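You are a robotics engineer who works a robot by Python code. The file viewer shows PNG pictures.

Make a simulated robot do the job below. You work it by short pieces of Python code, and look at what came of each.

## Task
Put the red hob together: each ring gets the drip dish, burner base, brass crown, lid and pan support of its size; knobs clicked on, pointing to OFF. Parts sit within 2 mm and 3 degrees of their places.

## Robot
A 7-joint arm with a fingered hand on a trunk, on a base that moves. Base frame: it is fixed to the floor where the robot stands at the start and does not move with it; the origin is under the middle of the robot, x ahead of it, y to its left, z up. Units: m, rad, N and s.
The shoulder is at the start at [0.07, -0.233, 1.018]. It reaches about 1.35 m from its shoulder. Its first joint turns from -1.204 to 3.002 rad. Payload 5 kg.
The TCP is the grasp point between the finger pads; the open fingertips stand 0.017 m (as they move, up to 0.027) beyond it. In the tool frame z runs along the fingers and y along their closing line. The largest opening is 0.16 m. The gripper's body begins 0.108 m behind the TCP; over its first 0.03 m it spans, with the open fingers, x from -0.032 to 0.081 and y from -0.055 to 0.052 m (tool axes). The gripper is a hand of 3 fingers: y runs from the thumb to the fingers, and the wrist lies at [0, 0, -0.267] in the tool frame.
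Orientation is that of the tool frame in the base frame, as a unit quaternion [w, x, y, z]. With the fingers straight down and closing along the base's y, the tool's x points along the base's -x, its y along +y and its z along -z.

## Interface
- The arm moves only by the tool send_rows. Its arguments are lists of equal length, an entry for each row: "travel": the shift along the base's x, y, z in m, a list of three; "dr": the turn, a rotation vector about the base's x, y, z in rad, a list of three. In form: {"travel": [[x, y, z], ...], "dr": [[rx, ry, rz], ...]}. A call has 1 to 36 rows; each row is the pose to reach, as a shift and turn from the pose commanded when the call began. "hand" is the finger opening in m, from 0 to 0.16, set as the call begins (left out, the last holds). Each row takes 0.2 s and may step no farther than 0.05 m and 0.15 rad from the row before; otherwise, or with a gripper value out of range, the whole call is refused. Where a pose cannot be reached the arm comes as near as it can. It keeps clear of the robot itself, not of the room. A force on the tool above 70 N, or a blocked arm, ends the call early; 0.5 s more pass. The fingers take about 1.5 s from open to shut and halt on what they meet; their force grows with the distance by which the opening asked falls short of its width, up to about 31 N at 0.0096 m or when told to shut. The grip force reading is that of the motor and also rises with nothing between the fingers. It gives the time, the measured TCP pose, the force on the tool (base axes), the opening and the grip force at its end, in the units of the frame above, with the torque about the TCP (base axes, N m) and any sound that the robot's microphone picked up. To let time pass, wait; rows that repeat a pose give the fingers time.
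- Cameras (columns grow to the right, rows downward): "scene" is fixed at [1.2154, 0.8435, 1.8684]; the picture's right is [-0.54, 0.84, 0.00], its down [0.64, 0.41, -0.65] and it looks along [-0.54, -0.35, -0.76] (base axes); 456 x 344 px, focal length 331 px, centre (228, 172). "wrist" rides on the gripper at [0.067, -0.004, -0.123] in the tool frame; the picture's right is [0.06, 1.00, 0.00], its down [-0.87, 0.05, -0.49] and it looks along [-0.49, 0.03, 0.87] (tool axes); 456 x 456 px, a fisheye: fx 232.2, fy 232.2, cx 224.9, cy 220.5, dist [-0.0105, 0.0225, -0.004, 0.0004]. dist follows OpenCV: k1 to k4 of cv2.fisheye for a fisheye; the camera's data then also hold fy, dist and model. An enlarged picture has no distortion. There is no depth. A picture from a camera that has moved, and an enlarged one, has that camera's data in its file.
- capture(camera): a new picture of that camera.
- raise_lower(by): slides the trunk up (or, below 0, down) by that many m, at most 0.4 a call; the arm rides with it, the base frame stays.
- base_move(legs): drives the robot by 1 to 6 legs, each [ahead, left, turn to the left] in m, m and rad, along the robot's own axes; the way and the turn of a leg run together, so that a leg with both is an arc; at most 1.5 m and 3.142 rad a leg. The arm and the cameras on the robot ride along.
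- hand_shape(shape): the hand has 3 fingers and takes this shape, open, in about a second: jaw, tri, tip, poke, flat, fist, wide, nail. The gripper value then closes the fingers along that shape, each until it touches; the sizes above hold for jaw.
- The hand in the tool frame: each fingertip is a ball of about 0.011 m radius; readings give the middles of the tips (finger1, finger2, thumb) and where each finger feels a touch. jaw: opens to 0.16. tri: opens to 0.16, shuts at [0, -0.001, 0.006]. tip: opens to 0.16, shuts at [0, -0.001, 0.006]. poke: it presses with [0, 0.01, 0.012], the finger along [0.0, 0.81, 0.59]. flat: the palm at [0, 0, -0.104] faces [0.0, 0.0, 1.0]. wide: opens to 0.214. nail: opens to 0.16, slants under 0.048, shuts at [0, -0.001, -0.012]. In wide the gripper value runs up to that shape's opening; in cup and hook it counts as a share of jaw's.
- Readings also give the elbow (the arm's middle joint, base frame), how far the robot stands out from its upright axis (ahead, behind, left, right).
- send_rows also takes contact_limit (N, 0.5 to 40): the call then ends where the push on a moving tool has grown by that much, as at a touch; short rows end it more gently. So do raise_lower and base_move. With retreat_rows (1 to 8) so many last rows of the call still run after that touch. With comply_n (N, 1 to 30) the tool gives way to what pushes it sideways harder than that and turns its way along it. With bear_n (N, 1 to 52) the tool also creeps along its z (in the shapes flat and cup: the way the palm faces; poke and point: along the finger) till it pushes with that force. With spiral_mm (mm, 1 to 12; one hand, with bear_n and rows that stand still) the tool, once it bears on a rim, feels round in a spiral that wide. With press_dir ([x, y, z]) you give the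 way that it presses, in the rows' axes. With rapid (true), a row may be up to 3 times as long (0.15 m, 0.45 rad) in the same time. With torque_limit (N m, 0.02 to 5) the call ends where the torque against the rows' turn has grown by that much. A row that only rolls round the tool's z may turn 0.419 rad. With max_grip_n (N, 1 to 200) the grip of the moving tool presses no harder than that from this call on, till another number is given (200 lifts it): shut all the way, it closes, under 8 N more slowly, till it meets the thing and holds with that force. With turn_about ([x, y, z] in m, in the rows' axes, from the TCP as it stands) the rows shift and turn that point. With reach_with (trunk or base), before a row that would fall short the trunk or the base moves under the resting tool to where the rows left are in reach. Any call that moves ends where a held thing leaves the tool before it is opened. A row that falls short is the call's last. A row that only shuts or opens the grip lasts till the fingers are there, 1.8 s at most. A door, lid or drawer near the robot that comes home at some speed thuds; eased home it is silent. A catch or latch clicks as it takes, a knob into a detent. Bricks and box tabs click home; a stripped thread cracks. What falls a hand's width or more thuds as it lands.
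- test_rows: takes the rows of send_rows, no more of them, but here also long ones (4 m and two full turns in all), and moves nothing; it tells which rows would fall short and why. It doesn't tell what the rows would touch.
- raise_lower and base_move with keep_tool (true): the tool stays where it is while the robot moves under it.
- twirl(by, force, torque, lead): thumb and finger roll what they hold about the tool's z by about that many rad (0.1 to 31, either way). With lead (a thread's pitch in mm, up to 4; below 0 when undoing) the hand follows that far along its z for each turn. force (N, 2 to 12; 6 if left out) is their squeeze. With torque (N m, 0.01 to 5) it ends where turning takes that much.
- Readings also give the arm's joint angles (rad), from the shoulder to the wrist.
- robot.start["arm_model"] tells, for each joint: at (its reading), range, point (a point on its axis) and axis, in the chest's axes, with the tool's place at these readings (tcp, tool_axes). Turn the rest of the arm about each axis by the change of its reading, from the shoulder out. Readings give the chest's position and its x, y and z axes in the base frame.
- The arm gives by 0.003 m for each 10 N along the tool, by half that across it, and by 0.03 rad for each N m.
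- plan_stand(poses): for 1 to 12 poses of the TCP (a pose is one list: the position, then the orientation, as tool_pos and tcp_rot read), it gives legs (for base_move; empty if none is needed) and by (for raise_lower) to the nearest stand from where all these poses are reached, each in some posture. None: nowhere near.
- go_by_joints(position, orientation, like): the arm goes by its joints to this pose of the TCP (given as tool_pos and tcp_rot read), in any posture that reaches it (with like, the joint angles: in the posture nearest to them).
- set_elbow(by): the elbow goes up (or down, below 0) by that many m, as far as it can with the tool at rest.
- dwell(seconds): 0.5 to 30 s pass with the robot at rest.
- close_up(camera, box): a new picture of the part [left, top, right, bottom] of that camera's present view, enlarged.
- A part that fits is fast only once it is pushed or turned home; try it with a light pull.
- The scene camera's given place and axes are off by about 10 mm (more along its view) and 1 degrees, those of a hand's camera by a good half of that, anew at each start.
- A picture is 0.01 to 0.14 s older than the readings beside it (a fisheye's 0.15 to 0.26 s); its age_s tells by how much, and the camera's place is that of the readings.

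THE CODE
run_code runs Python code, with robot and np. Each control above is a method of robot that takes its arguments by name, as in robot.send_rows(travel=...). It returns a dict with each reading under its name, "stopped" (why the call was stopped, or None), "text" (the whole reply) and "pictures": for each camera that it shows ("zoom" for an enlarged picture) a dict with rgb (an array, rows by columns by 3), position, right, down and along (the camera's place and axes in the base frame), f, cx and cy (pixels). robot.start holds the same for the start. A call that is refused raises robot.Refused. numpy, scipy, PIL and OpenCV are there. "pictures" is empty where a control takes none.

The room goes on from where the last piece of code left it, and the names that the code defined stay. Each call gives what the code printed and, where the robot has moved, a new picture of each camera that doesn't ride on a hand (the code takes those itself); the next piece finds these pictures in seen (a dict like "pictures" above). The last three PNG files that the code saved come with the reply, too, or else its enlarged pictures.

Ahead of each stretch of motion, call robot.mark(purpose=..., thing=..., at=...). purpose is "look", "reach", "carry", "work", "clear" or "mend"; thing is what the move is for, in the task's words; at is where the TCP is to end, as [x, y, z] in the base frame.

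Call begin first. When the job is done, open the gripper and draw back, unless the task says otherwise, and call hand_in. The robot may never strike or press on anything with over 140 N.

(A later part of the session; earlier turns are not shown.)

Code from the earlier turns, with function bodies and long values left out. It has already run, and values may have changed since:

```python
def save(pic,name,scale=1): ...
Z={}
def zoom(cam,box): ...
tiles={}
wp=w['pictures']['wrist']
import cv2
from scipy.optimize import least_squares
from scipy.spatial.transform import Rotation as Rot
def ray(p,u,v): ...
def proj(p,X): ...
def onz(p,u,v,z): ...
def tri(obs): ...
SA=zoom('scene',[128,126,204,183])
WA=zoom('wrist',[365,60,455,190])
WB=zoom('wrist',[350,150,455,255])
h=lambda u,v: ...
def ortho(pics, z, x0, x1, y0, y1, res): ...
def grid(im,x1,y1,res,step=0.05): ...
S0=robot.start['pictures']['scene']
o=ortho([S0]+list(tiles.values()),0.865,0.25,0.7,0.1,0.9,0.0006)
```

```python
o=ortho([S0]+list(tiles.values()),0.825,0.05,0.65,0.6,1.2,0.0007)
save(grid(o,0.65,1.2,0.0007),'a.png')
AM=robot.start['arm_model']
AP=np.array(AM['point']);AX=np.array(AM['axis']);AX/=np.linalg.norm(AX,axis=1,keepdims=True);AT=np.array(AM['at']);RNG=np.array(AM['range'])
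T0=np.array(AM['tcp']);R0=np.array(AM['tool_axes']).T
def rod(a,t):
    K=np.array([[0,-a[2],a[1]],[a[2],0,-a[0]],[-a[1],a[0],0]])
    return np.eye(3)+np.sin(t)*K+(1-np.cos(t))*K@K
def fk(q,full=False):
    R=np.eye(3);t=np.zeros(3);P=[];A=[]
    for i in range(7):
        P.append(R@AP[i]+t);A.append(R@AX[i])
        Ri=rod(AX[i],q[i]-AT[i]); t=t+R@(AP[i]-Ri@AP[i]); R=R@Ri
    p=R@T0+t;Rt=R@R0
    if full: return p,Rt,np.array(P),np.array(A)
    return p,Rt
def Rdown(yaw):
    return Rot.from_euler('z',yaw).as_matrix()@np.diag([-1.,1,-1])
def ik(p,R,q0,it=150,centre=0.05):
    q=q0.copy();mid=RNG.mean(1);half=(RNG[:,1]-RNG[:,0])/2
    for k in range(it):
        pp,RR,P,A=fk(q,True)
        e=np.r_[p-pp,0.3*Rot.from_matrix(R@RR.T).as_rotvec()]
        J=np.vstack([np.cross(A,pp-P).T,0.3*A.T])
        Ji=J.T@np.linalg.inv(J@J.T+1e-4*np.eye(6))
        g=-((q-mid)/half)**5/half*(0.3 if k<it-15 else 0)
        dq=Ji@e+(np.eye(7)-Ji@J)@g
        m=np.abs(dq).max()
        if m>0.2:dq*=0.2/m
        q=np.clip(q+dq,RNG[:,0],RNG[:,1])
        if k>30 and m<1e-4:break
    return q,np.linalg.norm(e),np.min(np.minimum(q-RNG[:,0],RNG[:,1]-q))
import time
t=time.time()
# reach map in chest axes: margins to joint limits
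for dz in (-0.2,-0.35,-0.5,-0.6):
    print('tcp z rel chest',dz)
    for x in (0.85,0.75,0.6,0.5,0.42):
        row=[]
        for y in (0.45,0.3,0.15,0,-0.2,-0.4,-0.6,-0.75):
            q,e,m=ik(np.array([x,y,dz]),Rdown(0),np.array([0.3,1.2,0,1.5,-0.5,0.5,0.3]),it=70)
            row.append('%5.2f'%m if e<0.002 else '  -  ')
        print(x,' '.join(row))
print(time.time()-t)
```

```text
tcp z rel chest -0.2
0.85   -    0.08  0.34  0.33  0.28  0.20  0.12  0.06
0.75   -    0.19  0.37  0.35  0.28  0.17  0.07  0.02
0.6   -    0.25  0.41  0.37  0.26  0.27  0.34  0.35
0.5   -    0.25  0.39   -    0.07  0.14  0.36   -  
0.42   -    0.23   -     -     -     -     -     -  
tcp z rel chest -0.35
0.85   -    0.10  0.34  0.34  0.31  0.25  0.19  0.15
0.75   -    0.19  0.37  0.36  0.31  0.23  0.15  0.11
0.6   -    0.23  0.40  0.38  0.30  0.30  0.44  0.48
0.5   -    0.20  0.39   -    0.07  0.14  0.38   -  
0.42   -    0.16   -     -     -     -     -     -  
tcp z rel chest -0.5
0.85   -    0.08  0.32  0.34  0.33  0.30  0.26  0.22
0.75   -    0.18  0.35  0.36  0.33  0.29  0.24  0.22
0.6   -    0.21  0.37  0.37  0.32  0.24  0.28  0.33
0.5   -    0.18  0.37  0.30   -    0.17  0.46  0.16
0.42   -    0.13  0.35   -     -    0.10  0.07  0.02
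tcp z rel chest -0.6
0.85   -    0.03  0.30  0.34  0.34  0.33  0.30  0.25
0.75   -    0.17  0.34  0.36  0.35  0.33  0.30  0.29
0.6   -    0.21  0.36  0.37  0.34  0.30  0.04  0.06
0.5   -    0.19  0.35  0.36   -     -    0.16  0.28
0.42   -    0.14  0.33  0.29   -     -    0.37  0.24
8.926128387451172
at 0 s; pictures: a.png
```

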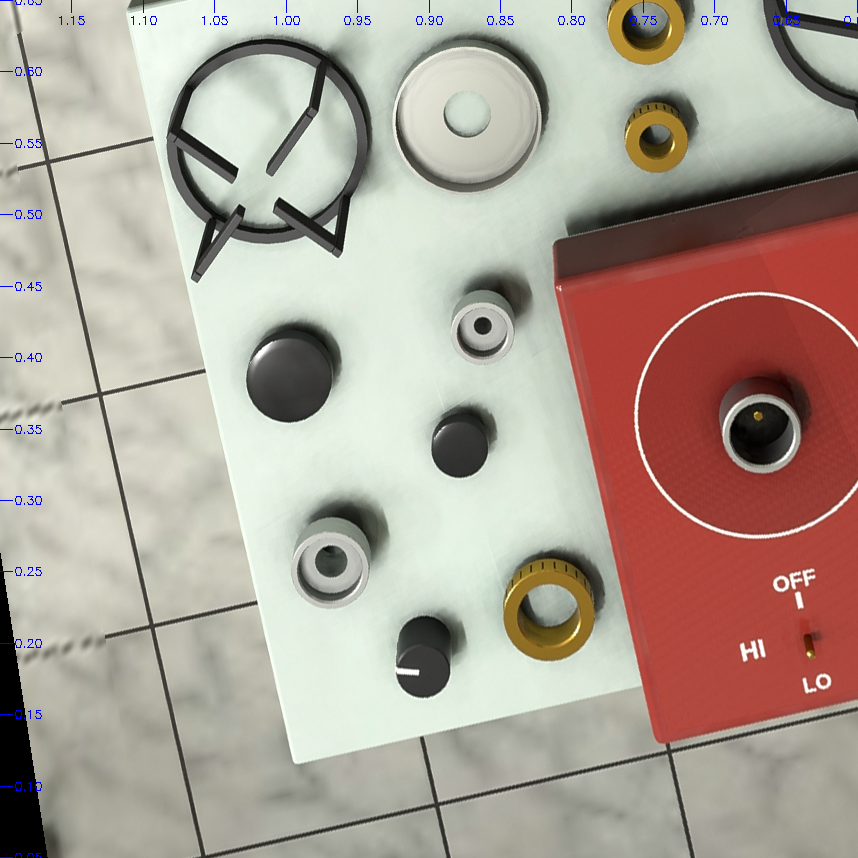

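```python
TH=np.radians(12.5)
def uv_(x,y): return np.array([x*np.cos(TH)+y*np.sin(TH),-x*np.sin(TH)+y*np.cos(TH)])
def xy_(u,v): return np.array([u*np.cos(TH)-v*np.sin(TH),u*np.sin(TH)+v*np.cos(TH)])
rough=dict(dishL=(0.748,0.088),dishM=(0.681,0.413),dishS=(0.558,0.873),supS=(0.722,0.252),supL=(0.643,0.581),supM=(0.540,1.014),
 crownM=(0.632,0.747),crownS=(0.550,0.740),crownL=(0.219,0.816),baseL=(0.498,0.045),baseM=(0.254,0.970),baseS=(0.420,0.863),
 lidM=(0.632,0.034),lidS=(0.333,0.879),lidL=(0.384,0.999),knob1=(0.391,0.11),knob2=(0.567,0.148),knob3=(0.181,0.905),
 ringM=(0.474,0.312),ringS=(0.434,0.489),ringL=(0.392,0.676),stemM=(0.322,0.276),stemS=(0.283,0.454),stemL=(0.240,0.641))
for k,v in rough.items(): print(k,np.round(uv_(*v),3))
# vectorised random sampling IK
def fkv(Q):
    n=len(Q);R=np.tile(np.eye(3),(n,1,1));t=np.zeros((n,3));P=[];A=[]
    for i in range(7):
        P.append(R@AP[i]+t);A.append(R@AX[i])
        Ri=Rot.from_rotvec(np.outer(Q[:,i]-AT[i],AX[i])).as_matrix()
        t=t+np.einsum('nij,nj->ni',R,AP[i]-Ri@AP[i]);R=R@Ri
    return R@T0+t,R@R0,np.stack(P,1),np.stack(A,1)
def ikv(p,Q,it=80):
    mid=RNG.mean(1);half=(RNG[:,1]-RNG[:,0])/2
    for k in range(it):
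        pp,RR,P,A=fkv(Q)
        z=RR[:,:,2];c=np.cross(z,[0,0,-1.]);s=np.linalg.norm(c,axis=1,keepdims=True);ang=np.arctan2(s,-z[:,2:3]);w=c/np.maximum(s,1e-9)*ang
        e=np.c_[p-pp,0.3*w[:,:2]]
        J=np.concatenate([np.cross(A,pp[:,None]-P),0.3*A[:,:,:2]],2).transpose(0,2,1)
        Ji=J.transpose(0,2,1)@np.linalg.inv(J@J.transpose(0,2,1)+1e-4*np.eye(5))
        g=-((Q-mid)/half)**7/half*(0.2 if k<it-15 else 0)
        dq=(Ji@e[...,None]+(np.eye(7)-Ji@J)@g[...,None])[...,0]
        m=np.abs(dq).max(1,keepdims=True);dq*=np.minimum(1,0.25/np.maximum(m,1e-9))
        Q=np.clip(Q+dq,RNG[:,0],RNG[:,1])
    return Q,np.linalg.norm(e,axis=1)+np.abs(w[:,2])+(z[:,2]>0),np.min(np.minimum(Q-RNG[:,0],RNG[:,1]-Q)[:,:6],1),P[:,3]
rng=np.random.default_rng(0)
xs=[0.95,0.9,0.8,0.7,0.6,0.55,0.5,0.45,0.4];ys=[0.5,0.4,0.3,0.2,0.1,0,-0.1,-0.2,-0.3,-0.4,-0.5,-0.6,-0.7,-0.8]
for dz in (-0.15,-0.3,-0.45,-0.6):
    G=np.array([[x,y,dz] for x in xs for y in ys]);n=16
    Q0=rng.uniform([-0.3,0.3,-1,0.8,-1,-1,0],[1.8,2.5,1.5,2,1,1,0],(len(G)*n,7))
    Q,e,m,el=ikv(np.repeat(G,n,0),Q0)
    m=np.where(e<0.002,m,-1).reshape(len(xs),len(ys),n).max(2)
    print('dz',dz);print('    ',' '.join('%5.1f'%y for y in ys))
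    for x,r in zip(xs,m):print('%.2f'%x,' '.join('%5.2f'%a if a>=0 else '   - ' for a in r))
```

```text
dishL [ 0.749 -0.076]
dishM [0.754 0.256]
dishS [0.734 0.732]
supS [0.759 0.09 ]
supL [0.754 0.428]
supM [0.747 0.873]
crownM [0.779 0.593]
crownS [0.697 0.603]
crownL [0.39  0.749]
baseL [ 0.496 -0.064]
baseM [0.458 0.892]
baseS [0.597 0.752]
lidM [ 0.624 -0.104]
lidS [0.515 0.786]
lidL [0.591 0.892]
knob1 [0.406 0.023]
knob2 [0.586 0.022]
knob3 [0.373 0.844]
ringM [0.53  0.202]
ringS [0.53  0.383]
ringL [0.529 0.575]
stemM [0.374 0.2  ]
stemS [0.375 0.382]
stemL [0.373 0.574]
dz -0.15
       0.5   0.4   0.3   0.2   0.1   0.0  -0.1  -0.2  -0.3  -0.4  -0.5  -0.6  -0.7  -0.8
0.95    -     -     -   0.07  0.24  0.27  0.25  0.23  0.20  0.24  0.24  0.19    -   0.11
0.90    -     -     -   0.18  0.30  0.29  0.27  0.25  0.21  0.22  0.31  0.31  0.24  0.00
0.80    -     -   0.13  0.32  0.34  0.33  0.30  0.26  0.22  0.17  0.26  0.39  0.38  0.37
0.70    -   0.03  0.22  0.38  0.37  0.35  0.34  0.26  0.20  0.19  0.23  0.33  0.42  0.42
0.60    -   0.08  0.26  0.41  0.40  0.37  0.32  0.26  0.23  0.26  0.29  0.31  0.33  0.45
0.55    -   0.09  0.27  0.42  0.42  0.31  0.24  0.20  0.21  0.26  0.32  0.33  0.45  0.33
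0.50    -   0.10  0.27  0.43  0.33    -   0.13  0.09  0.10  0.16  0.26  0.33  0.45  0.47
0.45    -   0.09  0.26  0.40  0.24  0.12  0.03    -     -   0.06  0.17  0.31  0.31  0.49
0.40    -   0.08  0.25  0.33  0.16  0.03    -     -     -     -   0.08  0.23  0.40  0.48
dz -0.3
       0.5   0.4   0.3   0.2   0.1   0.0  -0.1  -0.2  -0.3  -0.4  -0.5  -0.6  -0.7  -0.8
0.95    -     -     -   0.13  0.28  0.29  0.28  0.27  0.25  0.24  0.31  0.29  0.17  0.24
0.90    -     -   0.00  0.23  0.31  0.31  0.30  0.28  0.25  0.23  0.32  0.33  0.13  0.11
0.80    -     -   0.16  0.34  0.35  0.34  0.32  0.29  0.26  0.22  0.25  0.38  0.37  0.36
0.70    -   0.04  0.22  0.38  0.38  0.36  0.33  0.29  0.25  0.22  0.29  0.34  0.42  0.42
0.60    -   0.07  0.24  0.40  0.40  0.38  0.32  0.29  0.22  0.31  0.39  0.43  0.46  0.49
0.55    -   0.07  0.23  0.40  0.40  0.29  0.21  0.17  0.19  0.23  0.33  0.46  0.46  0.47
0.50    -   0.06  0.22  0.38  0.31  0.18  0.10  0.06  0.07  0.13  0.23  0.37  0.51  0.49
0.45    -   0.04  0.20  0.35  0.22  0.09    -     -     -   0.03  0.14  0.28  0.45  0.48
0.40    -   0.01  0.17  0.30  0.13    -     -     -     -     -   0.05  0.20  0.38  0.49
dz -0.45
       0.5   0.4   0.3   0.2   0.1   0.0  -0.1  -0.2  -0.3  -0.4  -0.5  -0.6  -0.7  -0.8
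0.95    -     -     -   0.12  0.27  0.30  0.30  0.31  0.28  0.25  0.31  0.28  0.24  0.39
0.90    -     -     -   0.23  0.31  0.31  0.31  0.30  0.29  0.27  0.26  0.32  0.30  0.36
0.80    -     -   0.16  0.33  0.34  0.34  0.33  0.31  0.29  0.27  0.25  0.40  0.38  0.37
0.70    -   0.03  0.21  0.35  0.42  0.36  0.34  0.31  0.28  0.25  0.22  0.35  0.40  0.41
0.60    -   0.05  0.22  0.37  0.38  0.37  0.34  0.30  0.26  0.22  0.30  0.41  0.45  0.48
0.55    -   0.05  0.21  0.37  0.39  0.36  0.28  0.25  0.25  0.25  0.38  0.51  0.55  0.59
0.50    -   0.03  0.19  0.34  0.38  0.26  0.18  0.14  0.15  0.20  0.30  0.43  0.57  0.61
0.45    -   0.01  0.16  0.31  0.29  0.17    -   0.04  0.05  0.11  0.21  0.35  0.51  0.62
0.40    -     -   0.12  0.26  0.21  0.08    -     -     -   0.02  0.13  0.27  0.45  0.61
dz -0.6
       0.5   0.4   0.3   0.2   0.1   0.0  -0.1  -0.2  -0.3  -0.4  -0.5  -0.6  -0.7  -0.8
0.95    -     -     -   0.10  0.27  0.23  0.31  0.29  0.28  0.27  0.30  0.36  0.47    - 
0.90    -     -     -   0.18  0.28  0.33  0.35  0.34  0.34  0.35  0.33  0.32  0.37  0.48
0.80    -     -   0.13  0.30  0.34  0.35  0.34  0.34  0.32  0.33  0.30  0.40  0.38  0.36
0.70    -   0.01  0.20  0.34  0.35  0.35  0.35  0.33  0.31  0.33  0.38  0.36  0.39  0.26
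0.60    -   0.05  0.21  0.34  0.36  0.35  0.34  0.33  0.37  0.34  0.25  0.36  0.42  0.38
0.55    -   0.06  0.21  0.34  0.36  0.35  0.34  0.32  0.32  0.33  0.26  0.37  0.43  0.29
0.50    -   0.05  0.19  0.34  0.36  0.35  0.33  0.32  0.30  0.25  0.35  0.40  0.40  0.43
0.45    -   0.03  0.16  0.31  0.37  0.34  0.26  0.23  0.24  0.29  0.38  0.42  0.52  0.59
0.40    -   0.01  0.13  0.27  0.34  0.26  0.18  0.15  0.16  0.21  0.31  0.44  0.58  0.72
at 0 s; pictures: none, as the robot has not moved
```

```python
for px in [(330,126),(400,150),(455,168),(270,108),(180,95),(150,287),(90,153)]:
    P=onz(S0,*px,0.0);print(px,P.round(2),uv_(*P[:2]).round(2))
from scipy.interpolate import RegularGridInterpolator as RGI
xs=np.arange(0.1,1.11,0.1);ys=np.arange(-1.1,0.51,0.1);zs=np.array([-0.7,-0.55,-0.4,-0.25,-0.1])
G=np.array([[x,y,z] for x in xs for y in ys for z in zs]);n=12
Q0=rng.uniform([-0.3,0.8,-1,0.8,-1,-1,0],[1.8,2.5,1.5,2,1,1,0],(len(G)*n,7))
Q,e,m,el=ikv(np.repeat(G,n,0),Q0,70)
m=np.minimum(m,Q[:,3]-0.45)
MM=np.where(e<0.002,m,-0.2).reshape(len(xs),len(ys),len(zs),n).max(3)
F=RGI((xs,ys,zs),MM,bounds_error=False,fill_value=-1)
pts=[]
for k,v in rough.items():
    z=0.88 if k[:4] in('ring','stem') else 0.81
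    pts+= [[*uv_(*v),z],[*uv_(*v),0.97]]
pts=np.array(pts);res=[]
for u0 in np.arange(-0.3,-0.03,0.025):
  for v0 in np.arange(0.3,0.95,0.025):
    for hd in np.radians(np.arange(-20,41,5)):
      c,s=np.cos(hd),np.sin(hd);d=pts[:,:2]-[u0,v0]
      for cz in (1.018,1.1,1.2,1.3,1.4,1.5):
        v=F(np.c_[d[:,0]*c+d[:,1]*s,-d[:,0]*s+d[:,1]*c,np.minimum(pts[:,2]-cz,-0.1)])
        res.append((v.min(),v.mean(),u0,v0,np.degrees(hd),cz))
res=np.array(res)
for cz in (1.018,1.1,1.2,1.3,1.4,1.5):
    r=res[res[:,5]==cz];print(r[np.argsort(-r[:,0])[:3]].round(3))
```

```text
(330, 126) [-1.    0.44  0.  ] [-0.88  0.65]
(400, 150) [-1.03  1.01  0.  ] [-0.79  1.21]
(455, 168) [-1.06  1.4   0.  ] [-0.74  1.6 ]
(270, 108) [-0.94 -0.1   0.  ] [-0.94  0.11]
(180, 95) [-0.66 -0.88  0.  ] [-0.84 -0.72]
(150, 287) [0.85 0.08 0.  ] [ 0.85 -0.11]
(90, 153) [ 0.3  -1.02  0.  ] [ 0.07 -1.06]
[[ 0.092  0.28  -0.175  0.65  10.     1.018]
 [ 0.074  0.289 -0.25   0.55  35.     1.018]
 [ 0.071  0.274 -0.2    0.725 15.     1.018]]
[[ 0.1    0.288 -0.175  0.65  10.     1.1  ]
 [ 0.096  0.285 -0.2    0.725 15.     1.1  ]
 [ 0.092  0.301 -0.25   0.6   30.     1.1  ]]
[[ 0.158  0.312 -0.25   0.625 20.     1.2  ]
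 [ 0.155  0.311 -0.25   0.6   20.     1.2  ]
 [ 0.144  0.309 -0.225  0.65  15.     1.2  ]]
[[ 0.182  0.334 -0.275  0.6   30.     1.3  ]
 [ 0.169  0.324 -0.25   0.625 20.     1.3  ]
 [ 0.164  0.317 -0.225  0.625 15.     1.3  ]]
[[ 0.156  0.327 -0.2    0.6   15.     1.4  ]
 [ 0.156  0.341 -0.25   0.6   25.     1.4  ]
 [ 0.155  0.331 -0.225  0.575 20.     1.4  ]]
[[ 0.196  0.399 -0.225  0.575 35.     1.5  ]
 [ 0.195  0.381 -0.225  0.575 30.     1.5  ]
 [ 0.188  0.394 -0.225  0.55  35.     1.5  ]]
at 0 s; pictures: none, as the robot has not moved
```

```python
tgt=xy_(-0.22,0.62);hd=TH+np.radians(15);th=hd-0.001
d=tgt-np.array([-0.0046,-0.0028])
V=np.array([[np.sin(th),-(1-np.cos(th))],[1-np.cos(th),np.sin(th)]])/th
leg=np.linalg.solve(V,d);print(tgt,leg,th)
robot.mark(purpose='reach',thing='drip dish',at=[0.372,0.494,1.172])
r=robot.base_move(legs=[[float(leg[0]),float(leg[1]),float(th)]])
print(r['text'])
w=robot.capture(camera='wrist');save(w['pictures']['wrist'],'w.png',2)
```

```text
[-0.34897768  0.55768681] [-0.20354185  0.63220312] 0.4789655442984406
t: 4.0
tool_pos: [0.3712, 0.4817, 1.1727]
tcp_rot: [0.001, -0.237, 0.971, 0.004]
force: [0.1, -0.3, -1.2]
torque: [-0.01, 0.01, -0.04]
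gripper_width: 0.1599
finger_force: 0.0
shape: jaw
fingertips: [[0.0147, 0.0898, 0.0065], [-0.0156, 0.0896, 0.0062], [-0.0001, -0.0922, 0.0049]]
joint angles: [-0.162, 2.564, 0.506, 1.78, -1.463, 0.983, 0.628]
elbow: [0.0519, 0.1666, 1.4894]
trunk travel left (down, up): [-0.408, 0.532]
robot x, y, heading: [-0.3487, 0.5501, 0.475]
stands out: [0.667, 0.28, 0.28, 0.63]
chest position: [-0.3461, 0.5486, 1.0174]
chest axes: [[0.8875, 0.4609, -0.0026], [-0.4609, 0.8875, 0.0039], [0.0042, -0.0023, 1.0]]
at 4 s; pictures: scene, w.png
```

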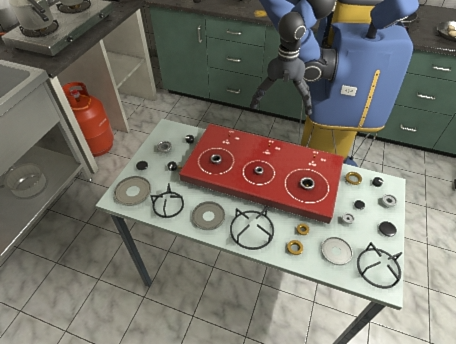

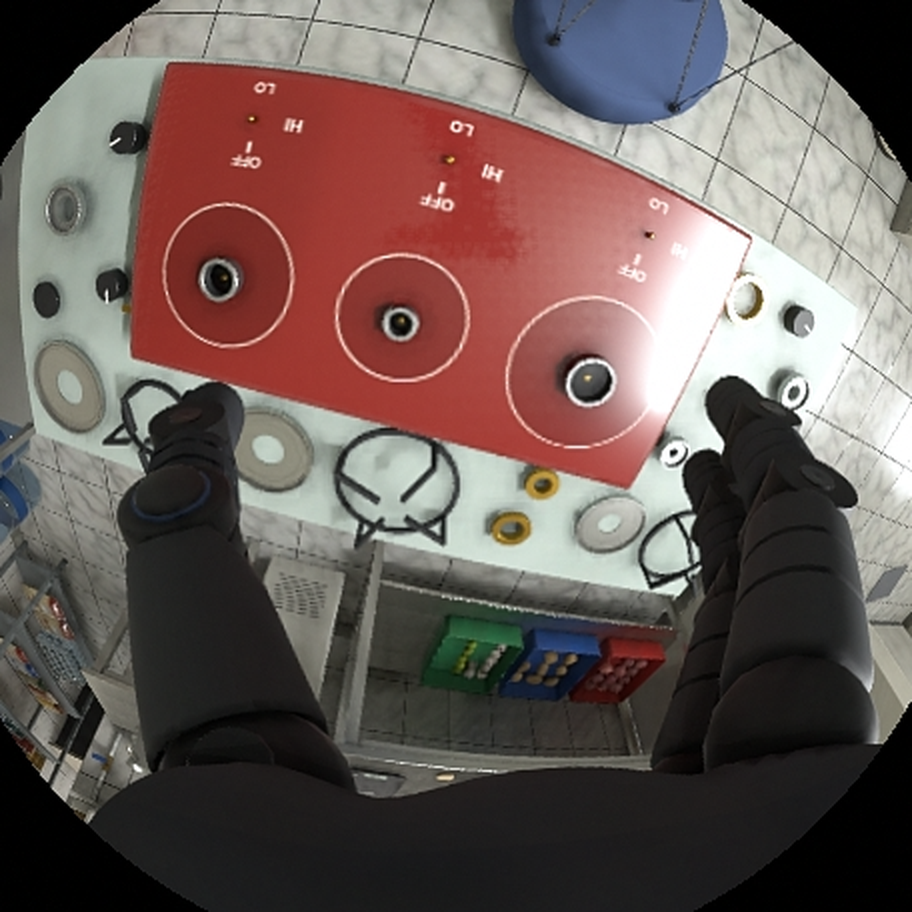

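```python
def look(cam,full,X,rad):
    X=np.array(X,float)
    a=np.linspace(0,2*np.pi,16,endpoint=False)
    P=np.concatenate([X+np.c_[rad*np.cos(a),rad*np.sin(a),np.full(16,dz)] for dz in(-rad*0.3,rad*0.3)])
    uv=proj(full,P);lo=uv.min(0);hi=uv.max(0);H,W=full['rgb'].shape[:2]
    c=(lo+hi)/2;s=np.maximum((hi-lo)/2,10)
    box=[max(0,c[0]-s[0]),max(0,c[1]-s[1]),min(W,c[0]+s[0]),min(H,c[1]+s[1])]
    return zoom(cam,[float(b) for b in box])
def sheet(pics,name,cols=3,size=None):
    ims=[p['rgb'] if isinstance(p,dict) else p for p in pics]
    if size: ims=[cv2.resize(i,(size,int(size*i.shape[0]/i.shape[1])),interpolation=cv2.INTER_CUBIC) for i in ims]
    H=max(i.shape[0] for i in ims);W=max(i.shape[1] for i in ims);rows=-(-len(ims)//cols)
    o=np.zeros((rows*H,cols*W,3),np.uint8)
    for k,i in enumerate(ims):o[k//cols*H:k//cols*H+i.shape[0],k%cols*W:k%cols*W+i.shape[1]]=i
    save(o,name)
W1=w['pictures']['wrist'];S1=seen['scene']
def rad_(k): return {'dish':0.09,'supS':0.095,'supM':0.105,'supL':0.11,'ring':0.095,'stem':0.05}.get(k,{'dish':0.09,'ring':0.095,'stem':0.05}.get(k[:4],0.045))
def z_(k): return 0.87 if k[:4] in('ring','stem') else 0.815
SV={k:look('scene',S1,[*v,z_(k)],rad_(k)) for k,v in rough.items()}
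WV1={k:look('wrist',W1,[*v,z_(k)],rad_(k)) for k,v in rough.items()}
ks=list(rough)
sheet([WV1[k] for k in ks[:9]],'a.png');sheet([WV1[k] for k in ks[9:18]],'b.png');sheet([WV1[k] for k in ks[18:]],'c.png')
print({k:(SV[k]['f'],WV1[k]['f']) for k in ks})
```

```text
{'dishL': (2609.8, 867.7), 'dishM': (2380.5, 1254.2), 'dishS': (2111.1, 1360.9), 'supS': (2351.0, 1014.3), 'supL': (1859.3, 1146.8), 'supM': (1713.6, 1109.4), 'crownM': (4245.8, 1701.1), 'crownS': (4515.3, 1701.1), 'crownL': (5292.4, 1701.1), 'baseL': (5292.4, 1104.9), 'baseM': (5012.6, 1701.1), 'baseS': (4682.6, 1701.1), 'lidM': (5292.4, 1370.0), 'lidS': (4947.2, 1701.1), 'lidL': (4533.3, 1701.1), 'knob1': (5292.4, 1048.1), 'knob2': (5292.4, 1523.4), 'knob3': (5292.4, 1646.2), 'ringM': (2621.8, 735.6), 'ringS': (2511.8, 931.1), 'ringL': (2390.5, 969.8), 'stemM': (5292.4, 938.5), 'stemS': (5292.4, 1312.7), 'stemL': (5079.7, 1354.1)}
at 4 s; pictures: a.png, b.png, c.png
```

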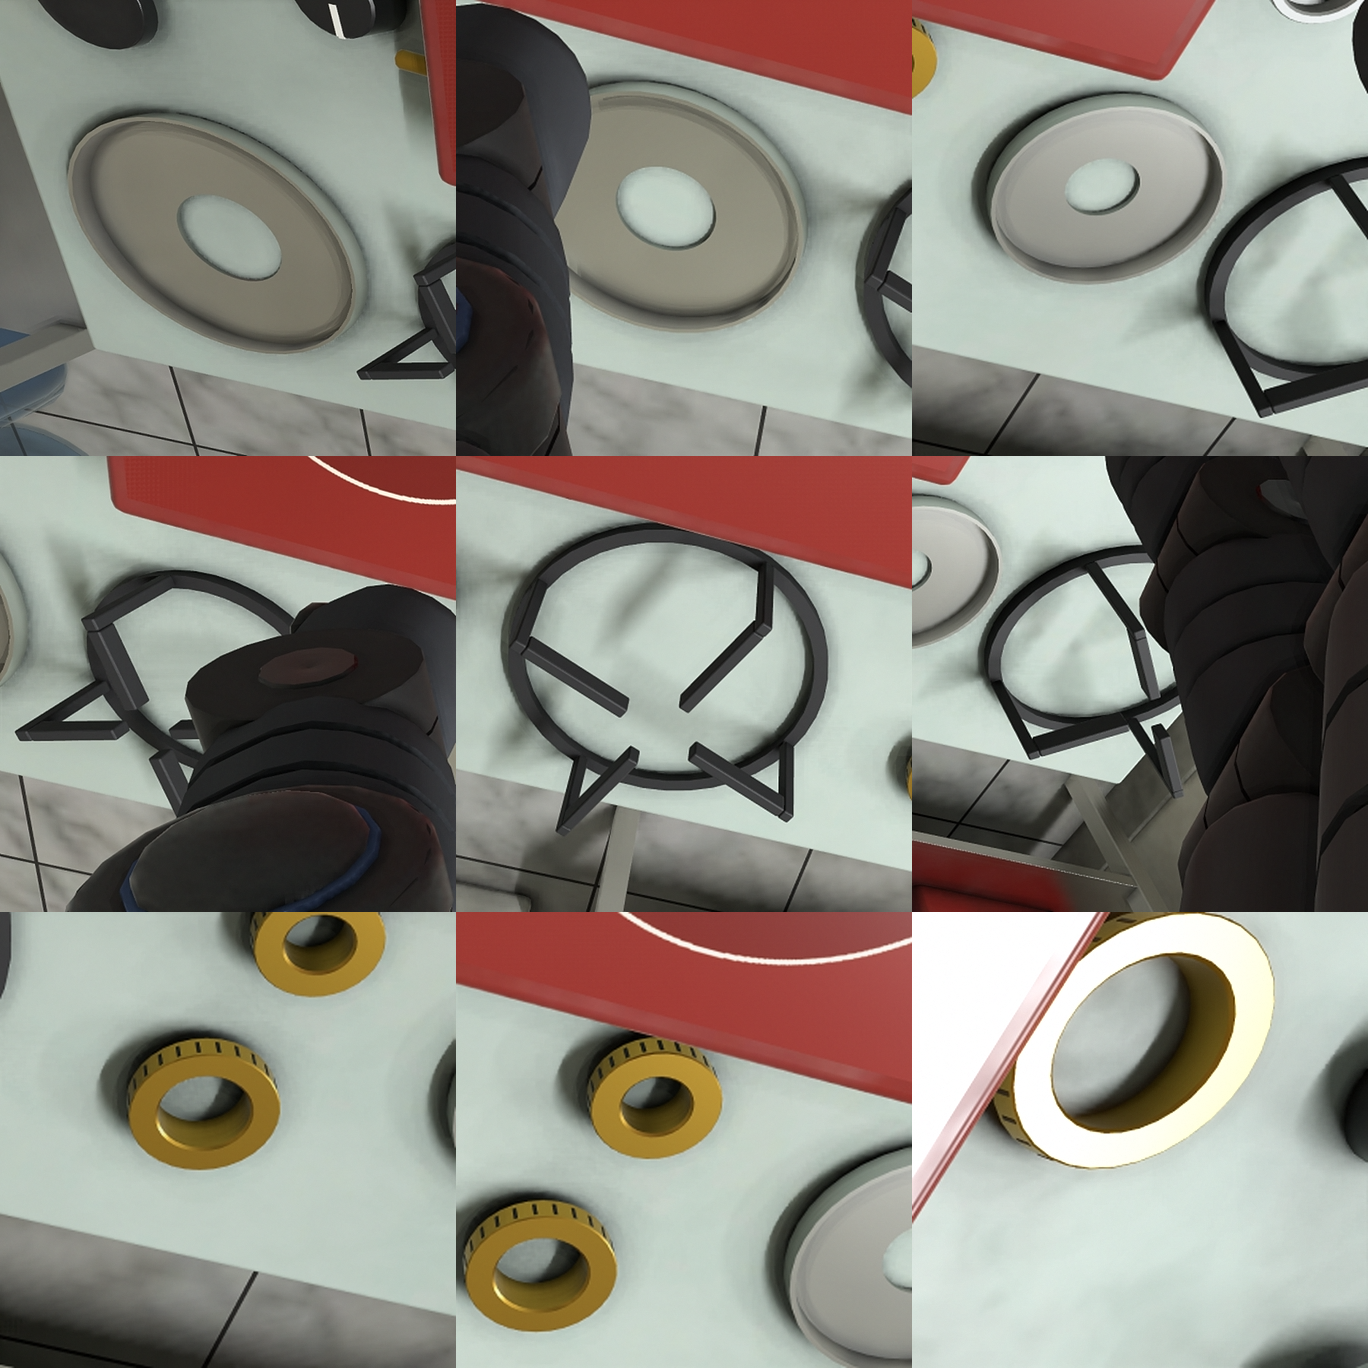

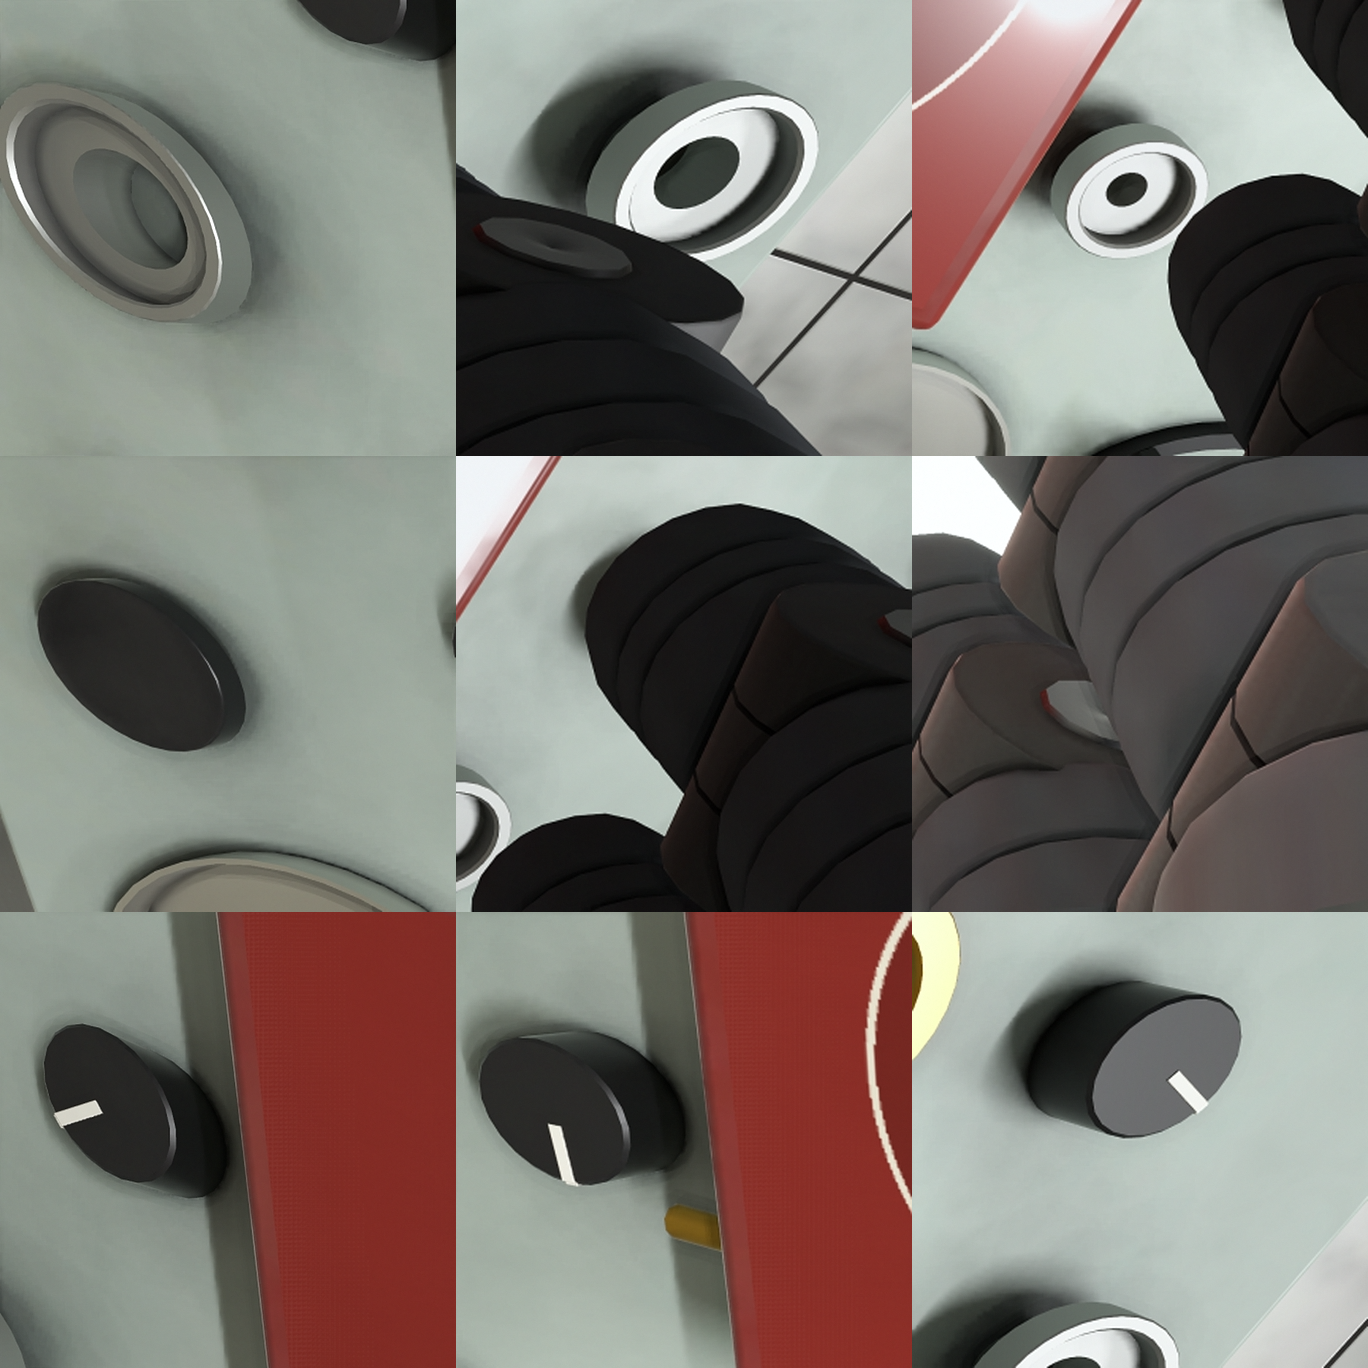

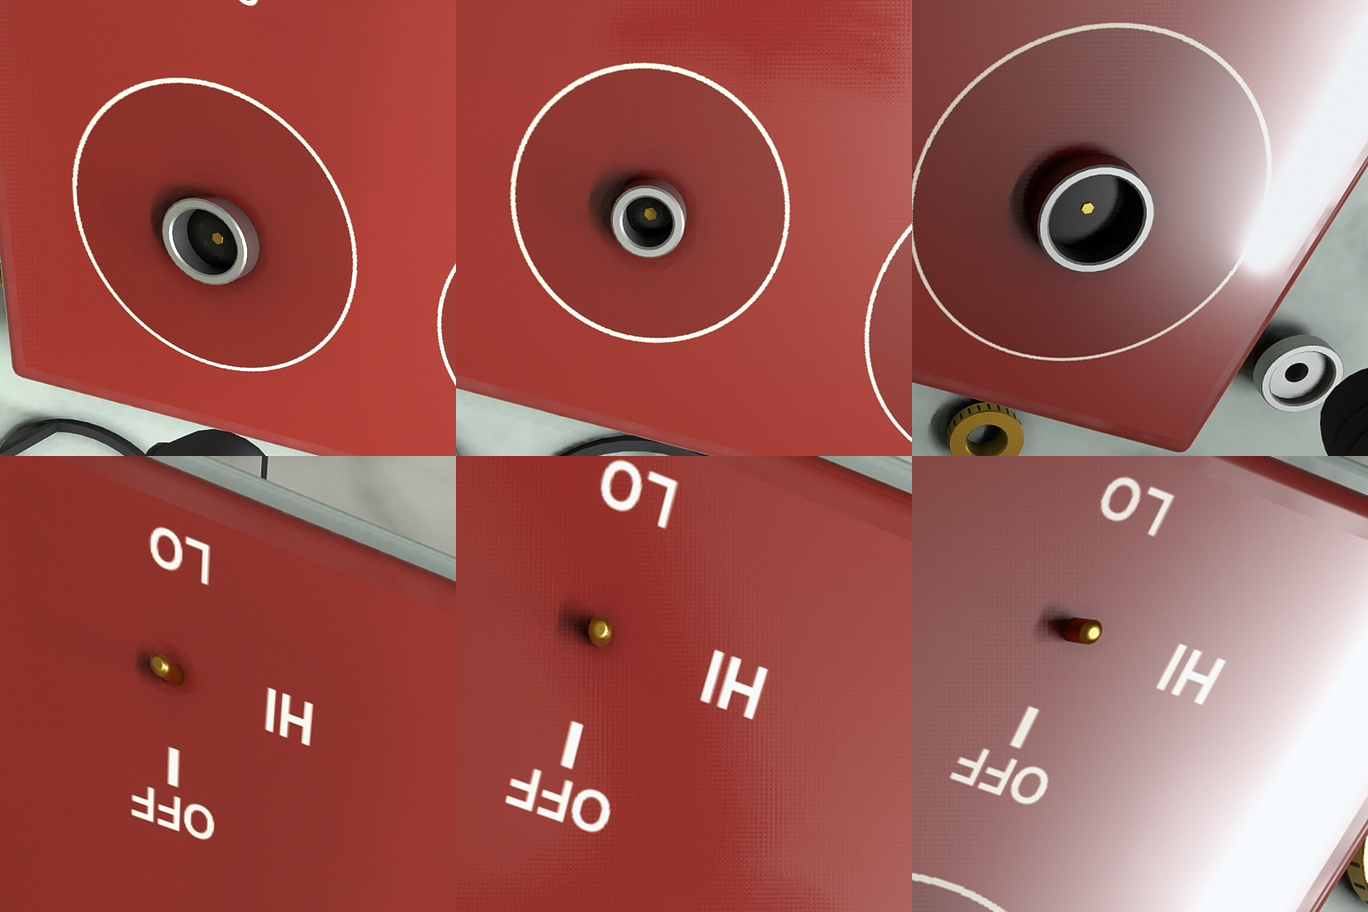

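```python
from scipy.ndimage import map_coordinates, gaussian_filter, gaussian_filter1d
CAL=dict(scene=np.zeros(6),wrist=np.zeros(6))
def camof(p): return 'scene' if abs(p['position'][2]-1.8684)<1e-3 else 'wrist'
def cor(p,cal=None,extra=None):
    c=(cal or CAL)[camof(p)]
    if extra is not None:c=c+extra
    M=np.array([p['right'],p['down'],p['along']]).T
    U,_,Vt=np.linalg.svd(M);M=U@Vt
    M2=M@Rot.from_rotvec(c[3:]).as_matrix()
    q=dict(p);q['position']=p['position']+M@c[:3];q['right'],q['down'],q['along']=M2.T
    return q
def samp(img,uv): return map_coordinates(img,[uv[...,1]-0.5,uv[...,0]-0.5],order=1,mode='nearest')
def inside(p,uv,m=2):
    H,W=p['rgb'].shape[:2];return (uv[...,0]>m)&(uv[...,0]<W-m)&(uv[...,1]>m)&(uv[...,1]<H-m)
def extract(p,c,r,mode='edge',s=0.003,n=120,arc=None,sign=0,thr=4):
    """edge points (pixels) of a level circle; arc: ('far'|'near',half angle deg); sign>0: brighter outside"""
    q=cor(p);a=np.linspace(0,2*np.pi,n,endpoint=False)
    if arc:
        d=np.array(c[:2])-q['position'][:2];a0=np.arctan2(d[1],d[0])+(np.pi if arc[0]=='near' else 0)
        a=a0+np.radians(np.linspace(-arc[1],arc[1],int(n*arc[1]/180)))
    t=np.linspace(-s,s,61)
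    P=np.stack([c[0]+np.outer(np.cos(a),r+t),c[1]+np.outer(np.sin(a),r+t),np.full((len(a),61),c[2])],-1)
    uv=proj(q,P);ok=inside(p,uv).all(1);out=[]
    rgb=p['rgb'].astype(float)
    I=np.stack([samp(gaussian_filter(rgb[...,k],0.7),uv) for k in range(3)],-1)
    for i in np.where(ok)[0]:
        L=np.linalg.norm(uv[i,-1]-uv[i,0])/60
        if mode=='ridge':
            g=I[i,:,1];k=np.argmax(g);b=np.median(g)
            if g[k]-b<30 or k<4 or k>56:continue
            wgt=np.clip(g-(b+0.4*(g[k]-b)),0,None);kk=(wgt*np.arange(61)).sum()/wgt.sum()
        else:
            G=np.gradient(gaussian_filter1d(I[i],1.0,axis=0),axis=0)/L
            g=np.linalg.norm(G,axis=1)/1.732 if sign==0 else sign*G.mean(1)
            k=np.argmax(g)
            if g[k]<thr or k<2 or k>58:continue
            kk=k+0.5*(g[k-1]-g[k+1])/(g[k-1]-2*g[k]+g[k+1])
        out.append([np.interp(kk,np.arange(61),uv[i,:,0]),np.interp(kk,np.arange(61),uv[i,:,1])])
    return np.array(out).reshape(-1,2)
def cres(q,pts,c,r):
    """residual in pixels"""
    P=onz(q,pts[:,0],pts[:,1],c[2]);d=P[:,:2]-np.array(c[:2]);n=np.linalg.norm(d,axis=1);e=d/n[:,None]
    C=np.c_[np.array(c[:2])+e*r,np.full(len(n),c[2])];T=np.c_[-e[:,1],e[:,0],np.zeros(len(n))]
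    a=proj(q,C);t=proj(q,C+1e-4*T)-a;t/=np.linalg.norm(t,axis=1,keepdims=True)
    return (pts-a)[:,0]*t[:,1]-(pts-a)[:,1]*t[:,0]
def fitc(p,pts,c,r,fixr=False):
    q=cor(p)
    s=least_squares(lambda x:cres(q,pts,[x[0],x[1],c[2]],r if fixr else x[2]),[c[0],c[1],r],loss='cauchy',f_scale=0.5,x_scale=1e-3)
    return [s.x[0],s.x[1],c[2]],(r if fixr else s.x[2]),np.abs(s.fun)
def ring_obs(p,c,r,s0=0.012):
    for s in (s0,0.005,0.004):
        pts=extract(p,c,r,'ridge',s);c,r,e=fitc(p,pts,c,r)
    return pts[e<1.0],c,r,np.median(e)
RR=dict(ringM=0.072,ringS=0.062,ringL=0.082)
OBS=[]
for k in RR:
    for nm,V in (('S',SV),('W1',WV1)):
        pts,c,r,e=ring_obs(V[k],[*rough[k],0.865],RR[k]);print(k,nm,len(pts),np.round(c,4),round(r,4),round(e,2))
        OBS.append(dict(st=nm,p=V[k],f=k,pts=pts))
sheet([SV[k] for k in ks[:12]],'a.png');sheet([SV[k] for k in ks[12:]],'b.png')
```

```text
ringM S 120 [0.4753 0.3129 0.865 ] 0.0717 0.26
ringM W1 120 [0.4767 0.2845 0.865 ] 0.0736 0.16
ringS S 120 [0.4349 0.4897 0.865 ] 0.0617 0.31
ringS W1 120 [0.4321 0.4651 0.865 ] 0.0632 0.08
ringL S 120 [0.3926 0.6767 0.865 ] 0.0818 0.33
ringL W1 92 [0.385  0.6557 0.865 ] 0.0837 0.22
at 4 s; pictures: a.png, b.png
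```

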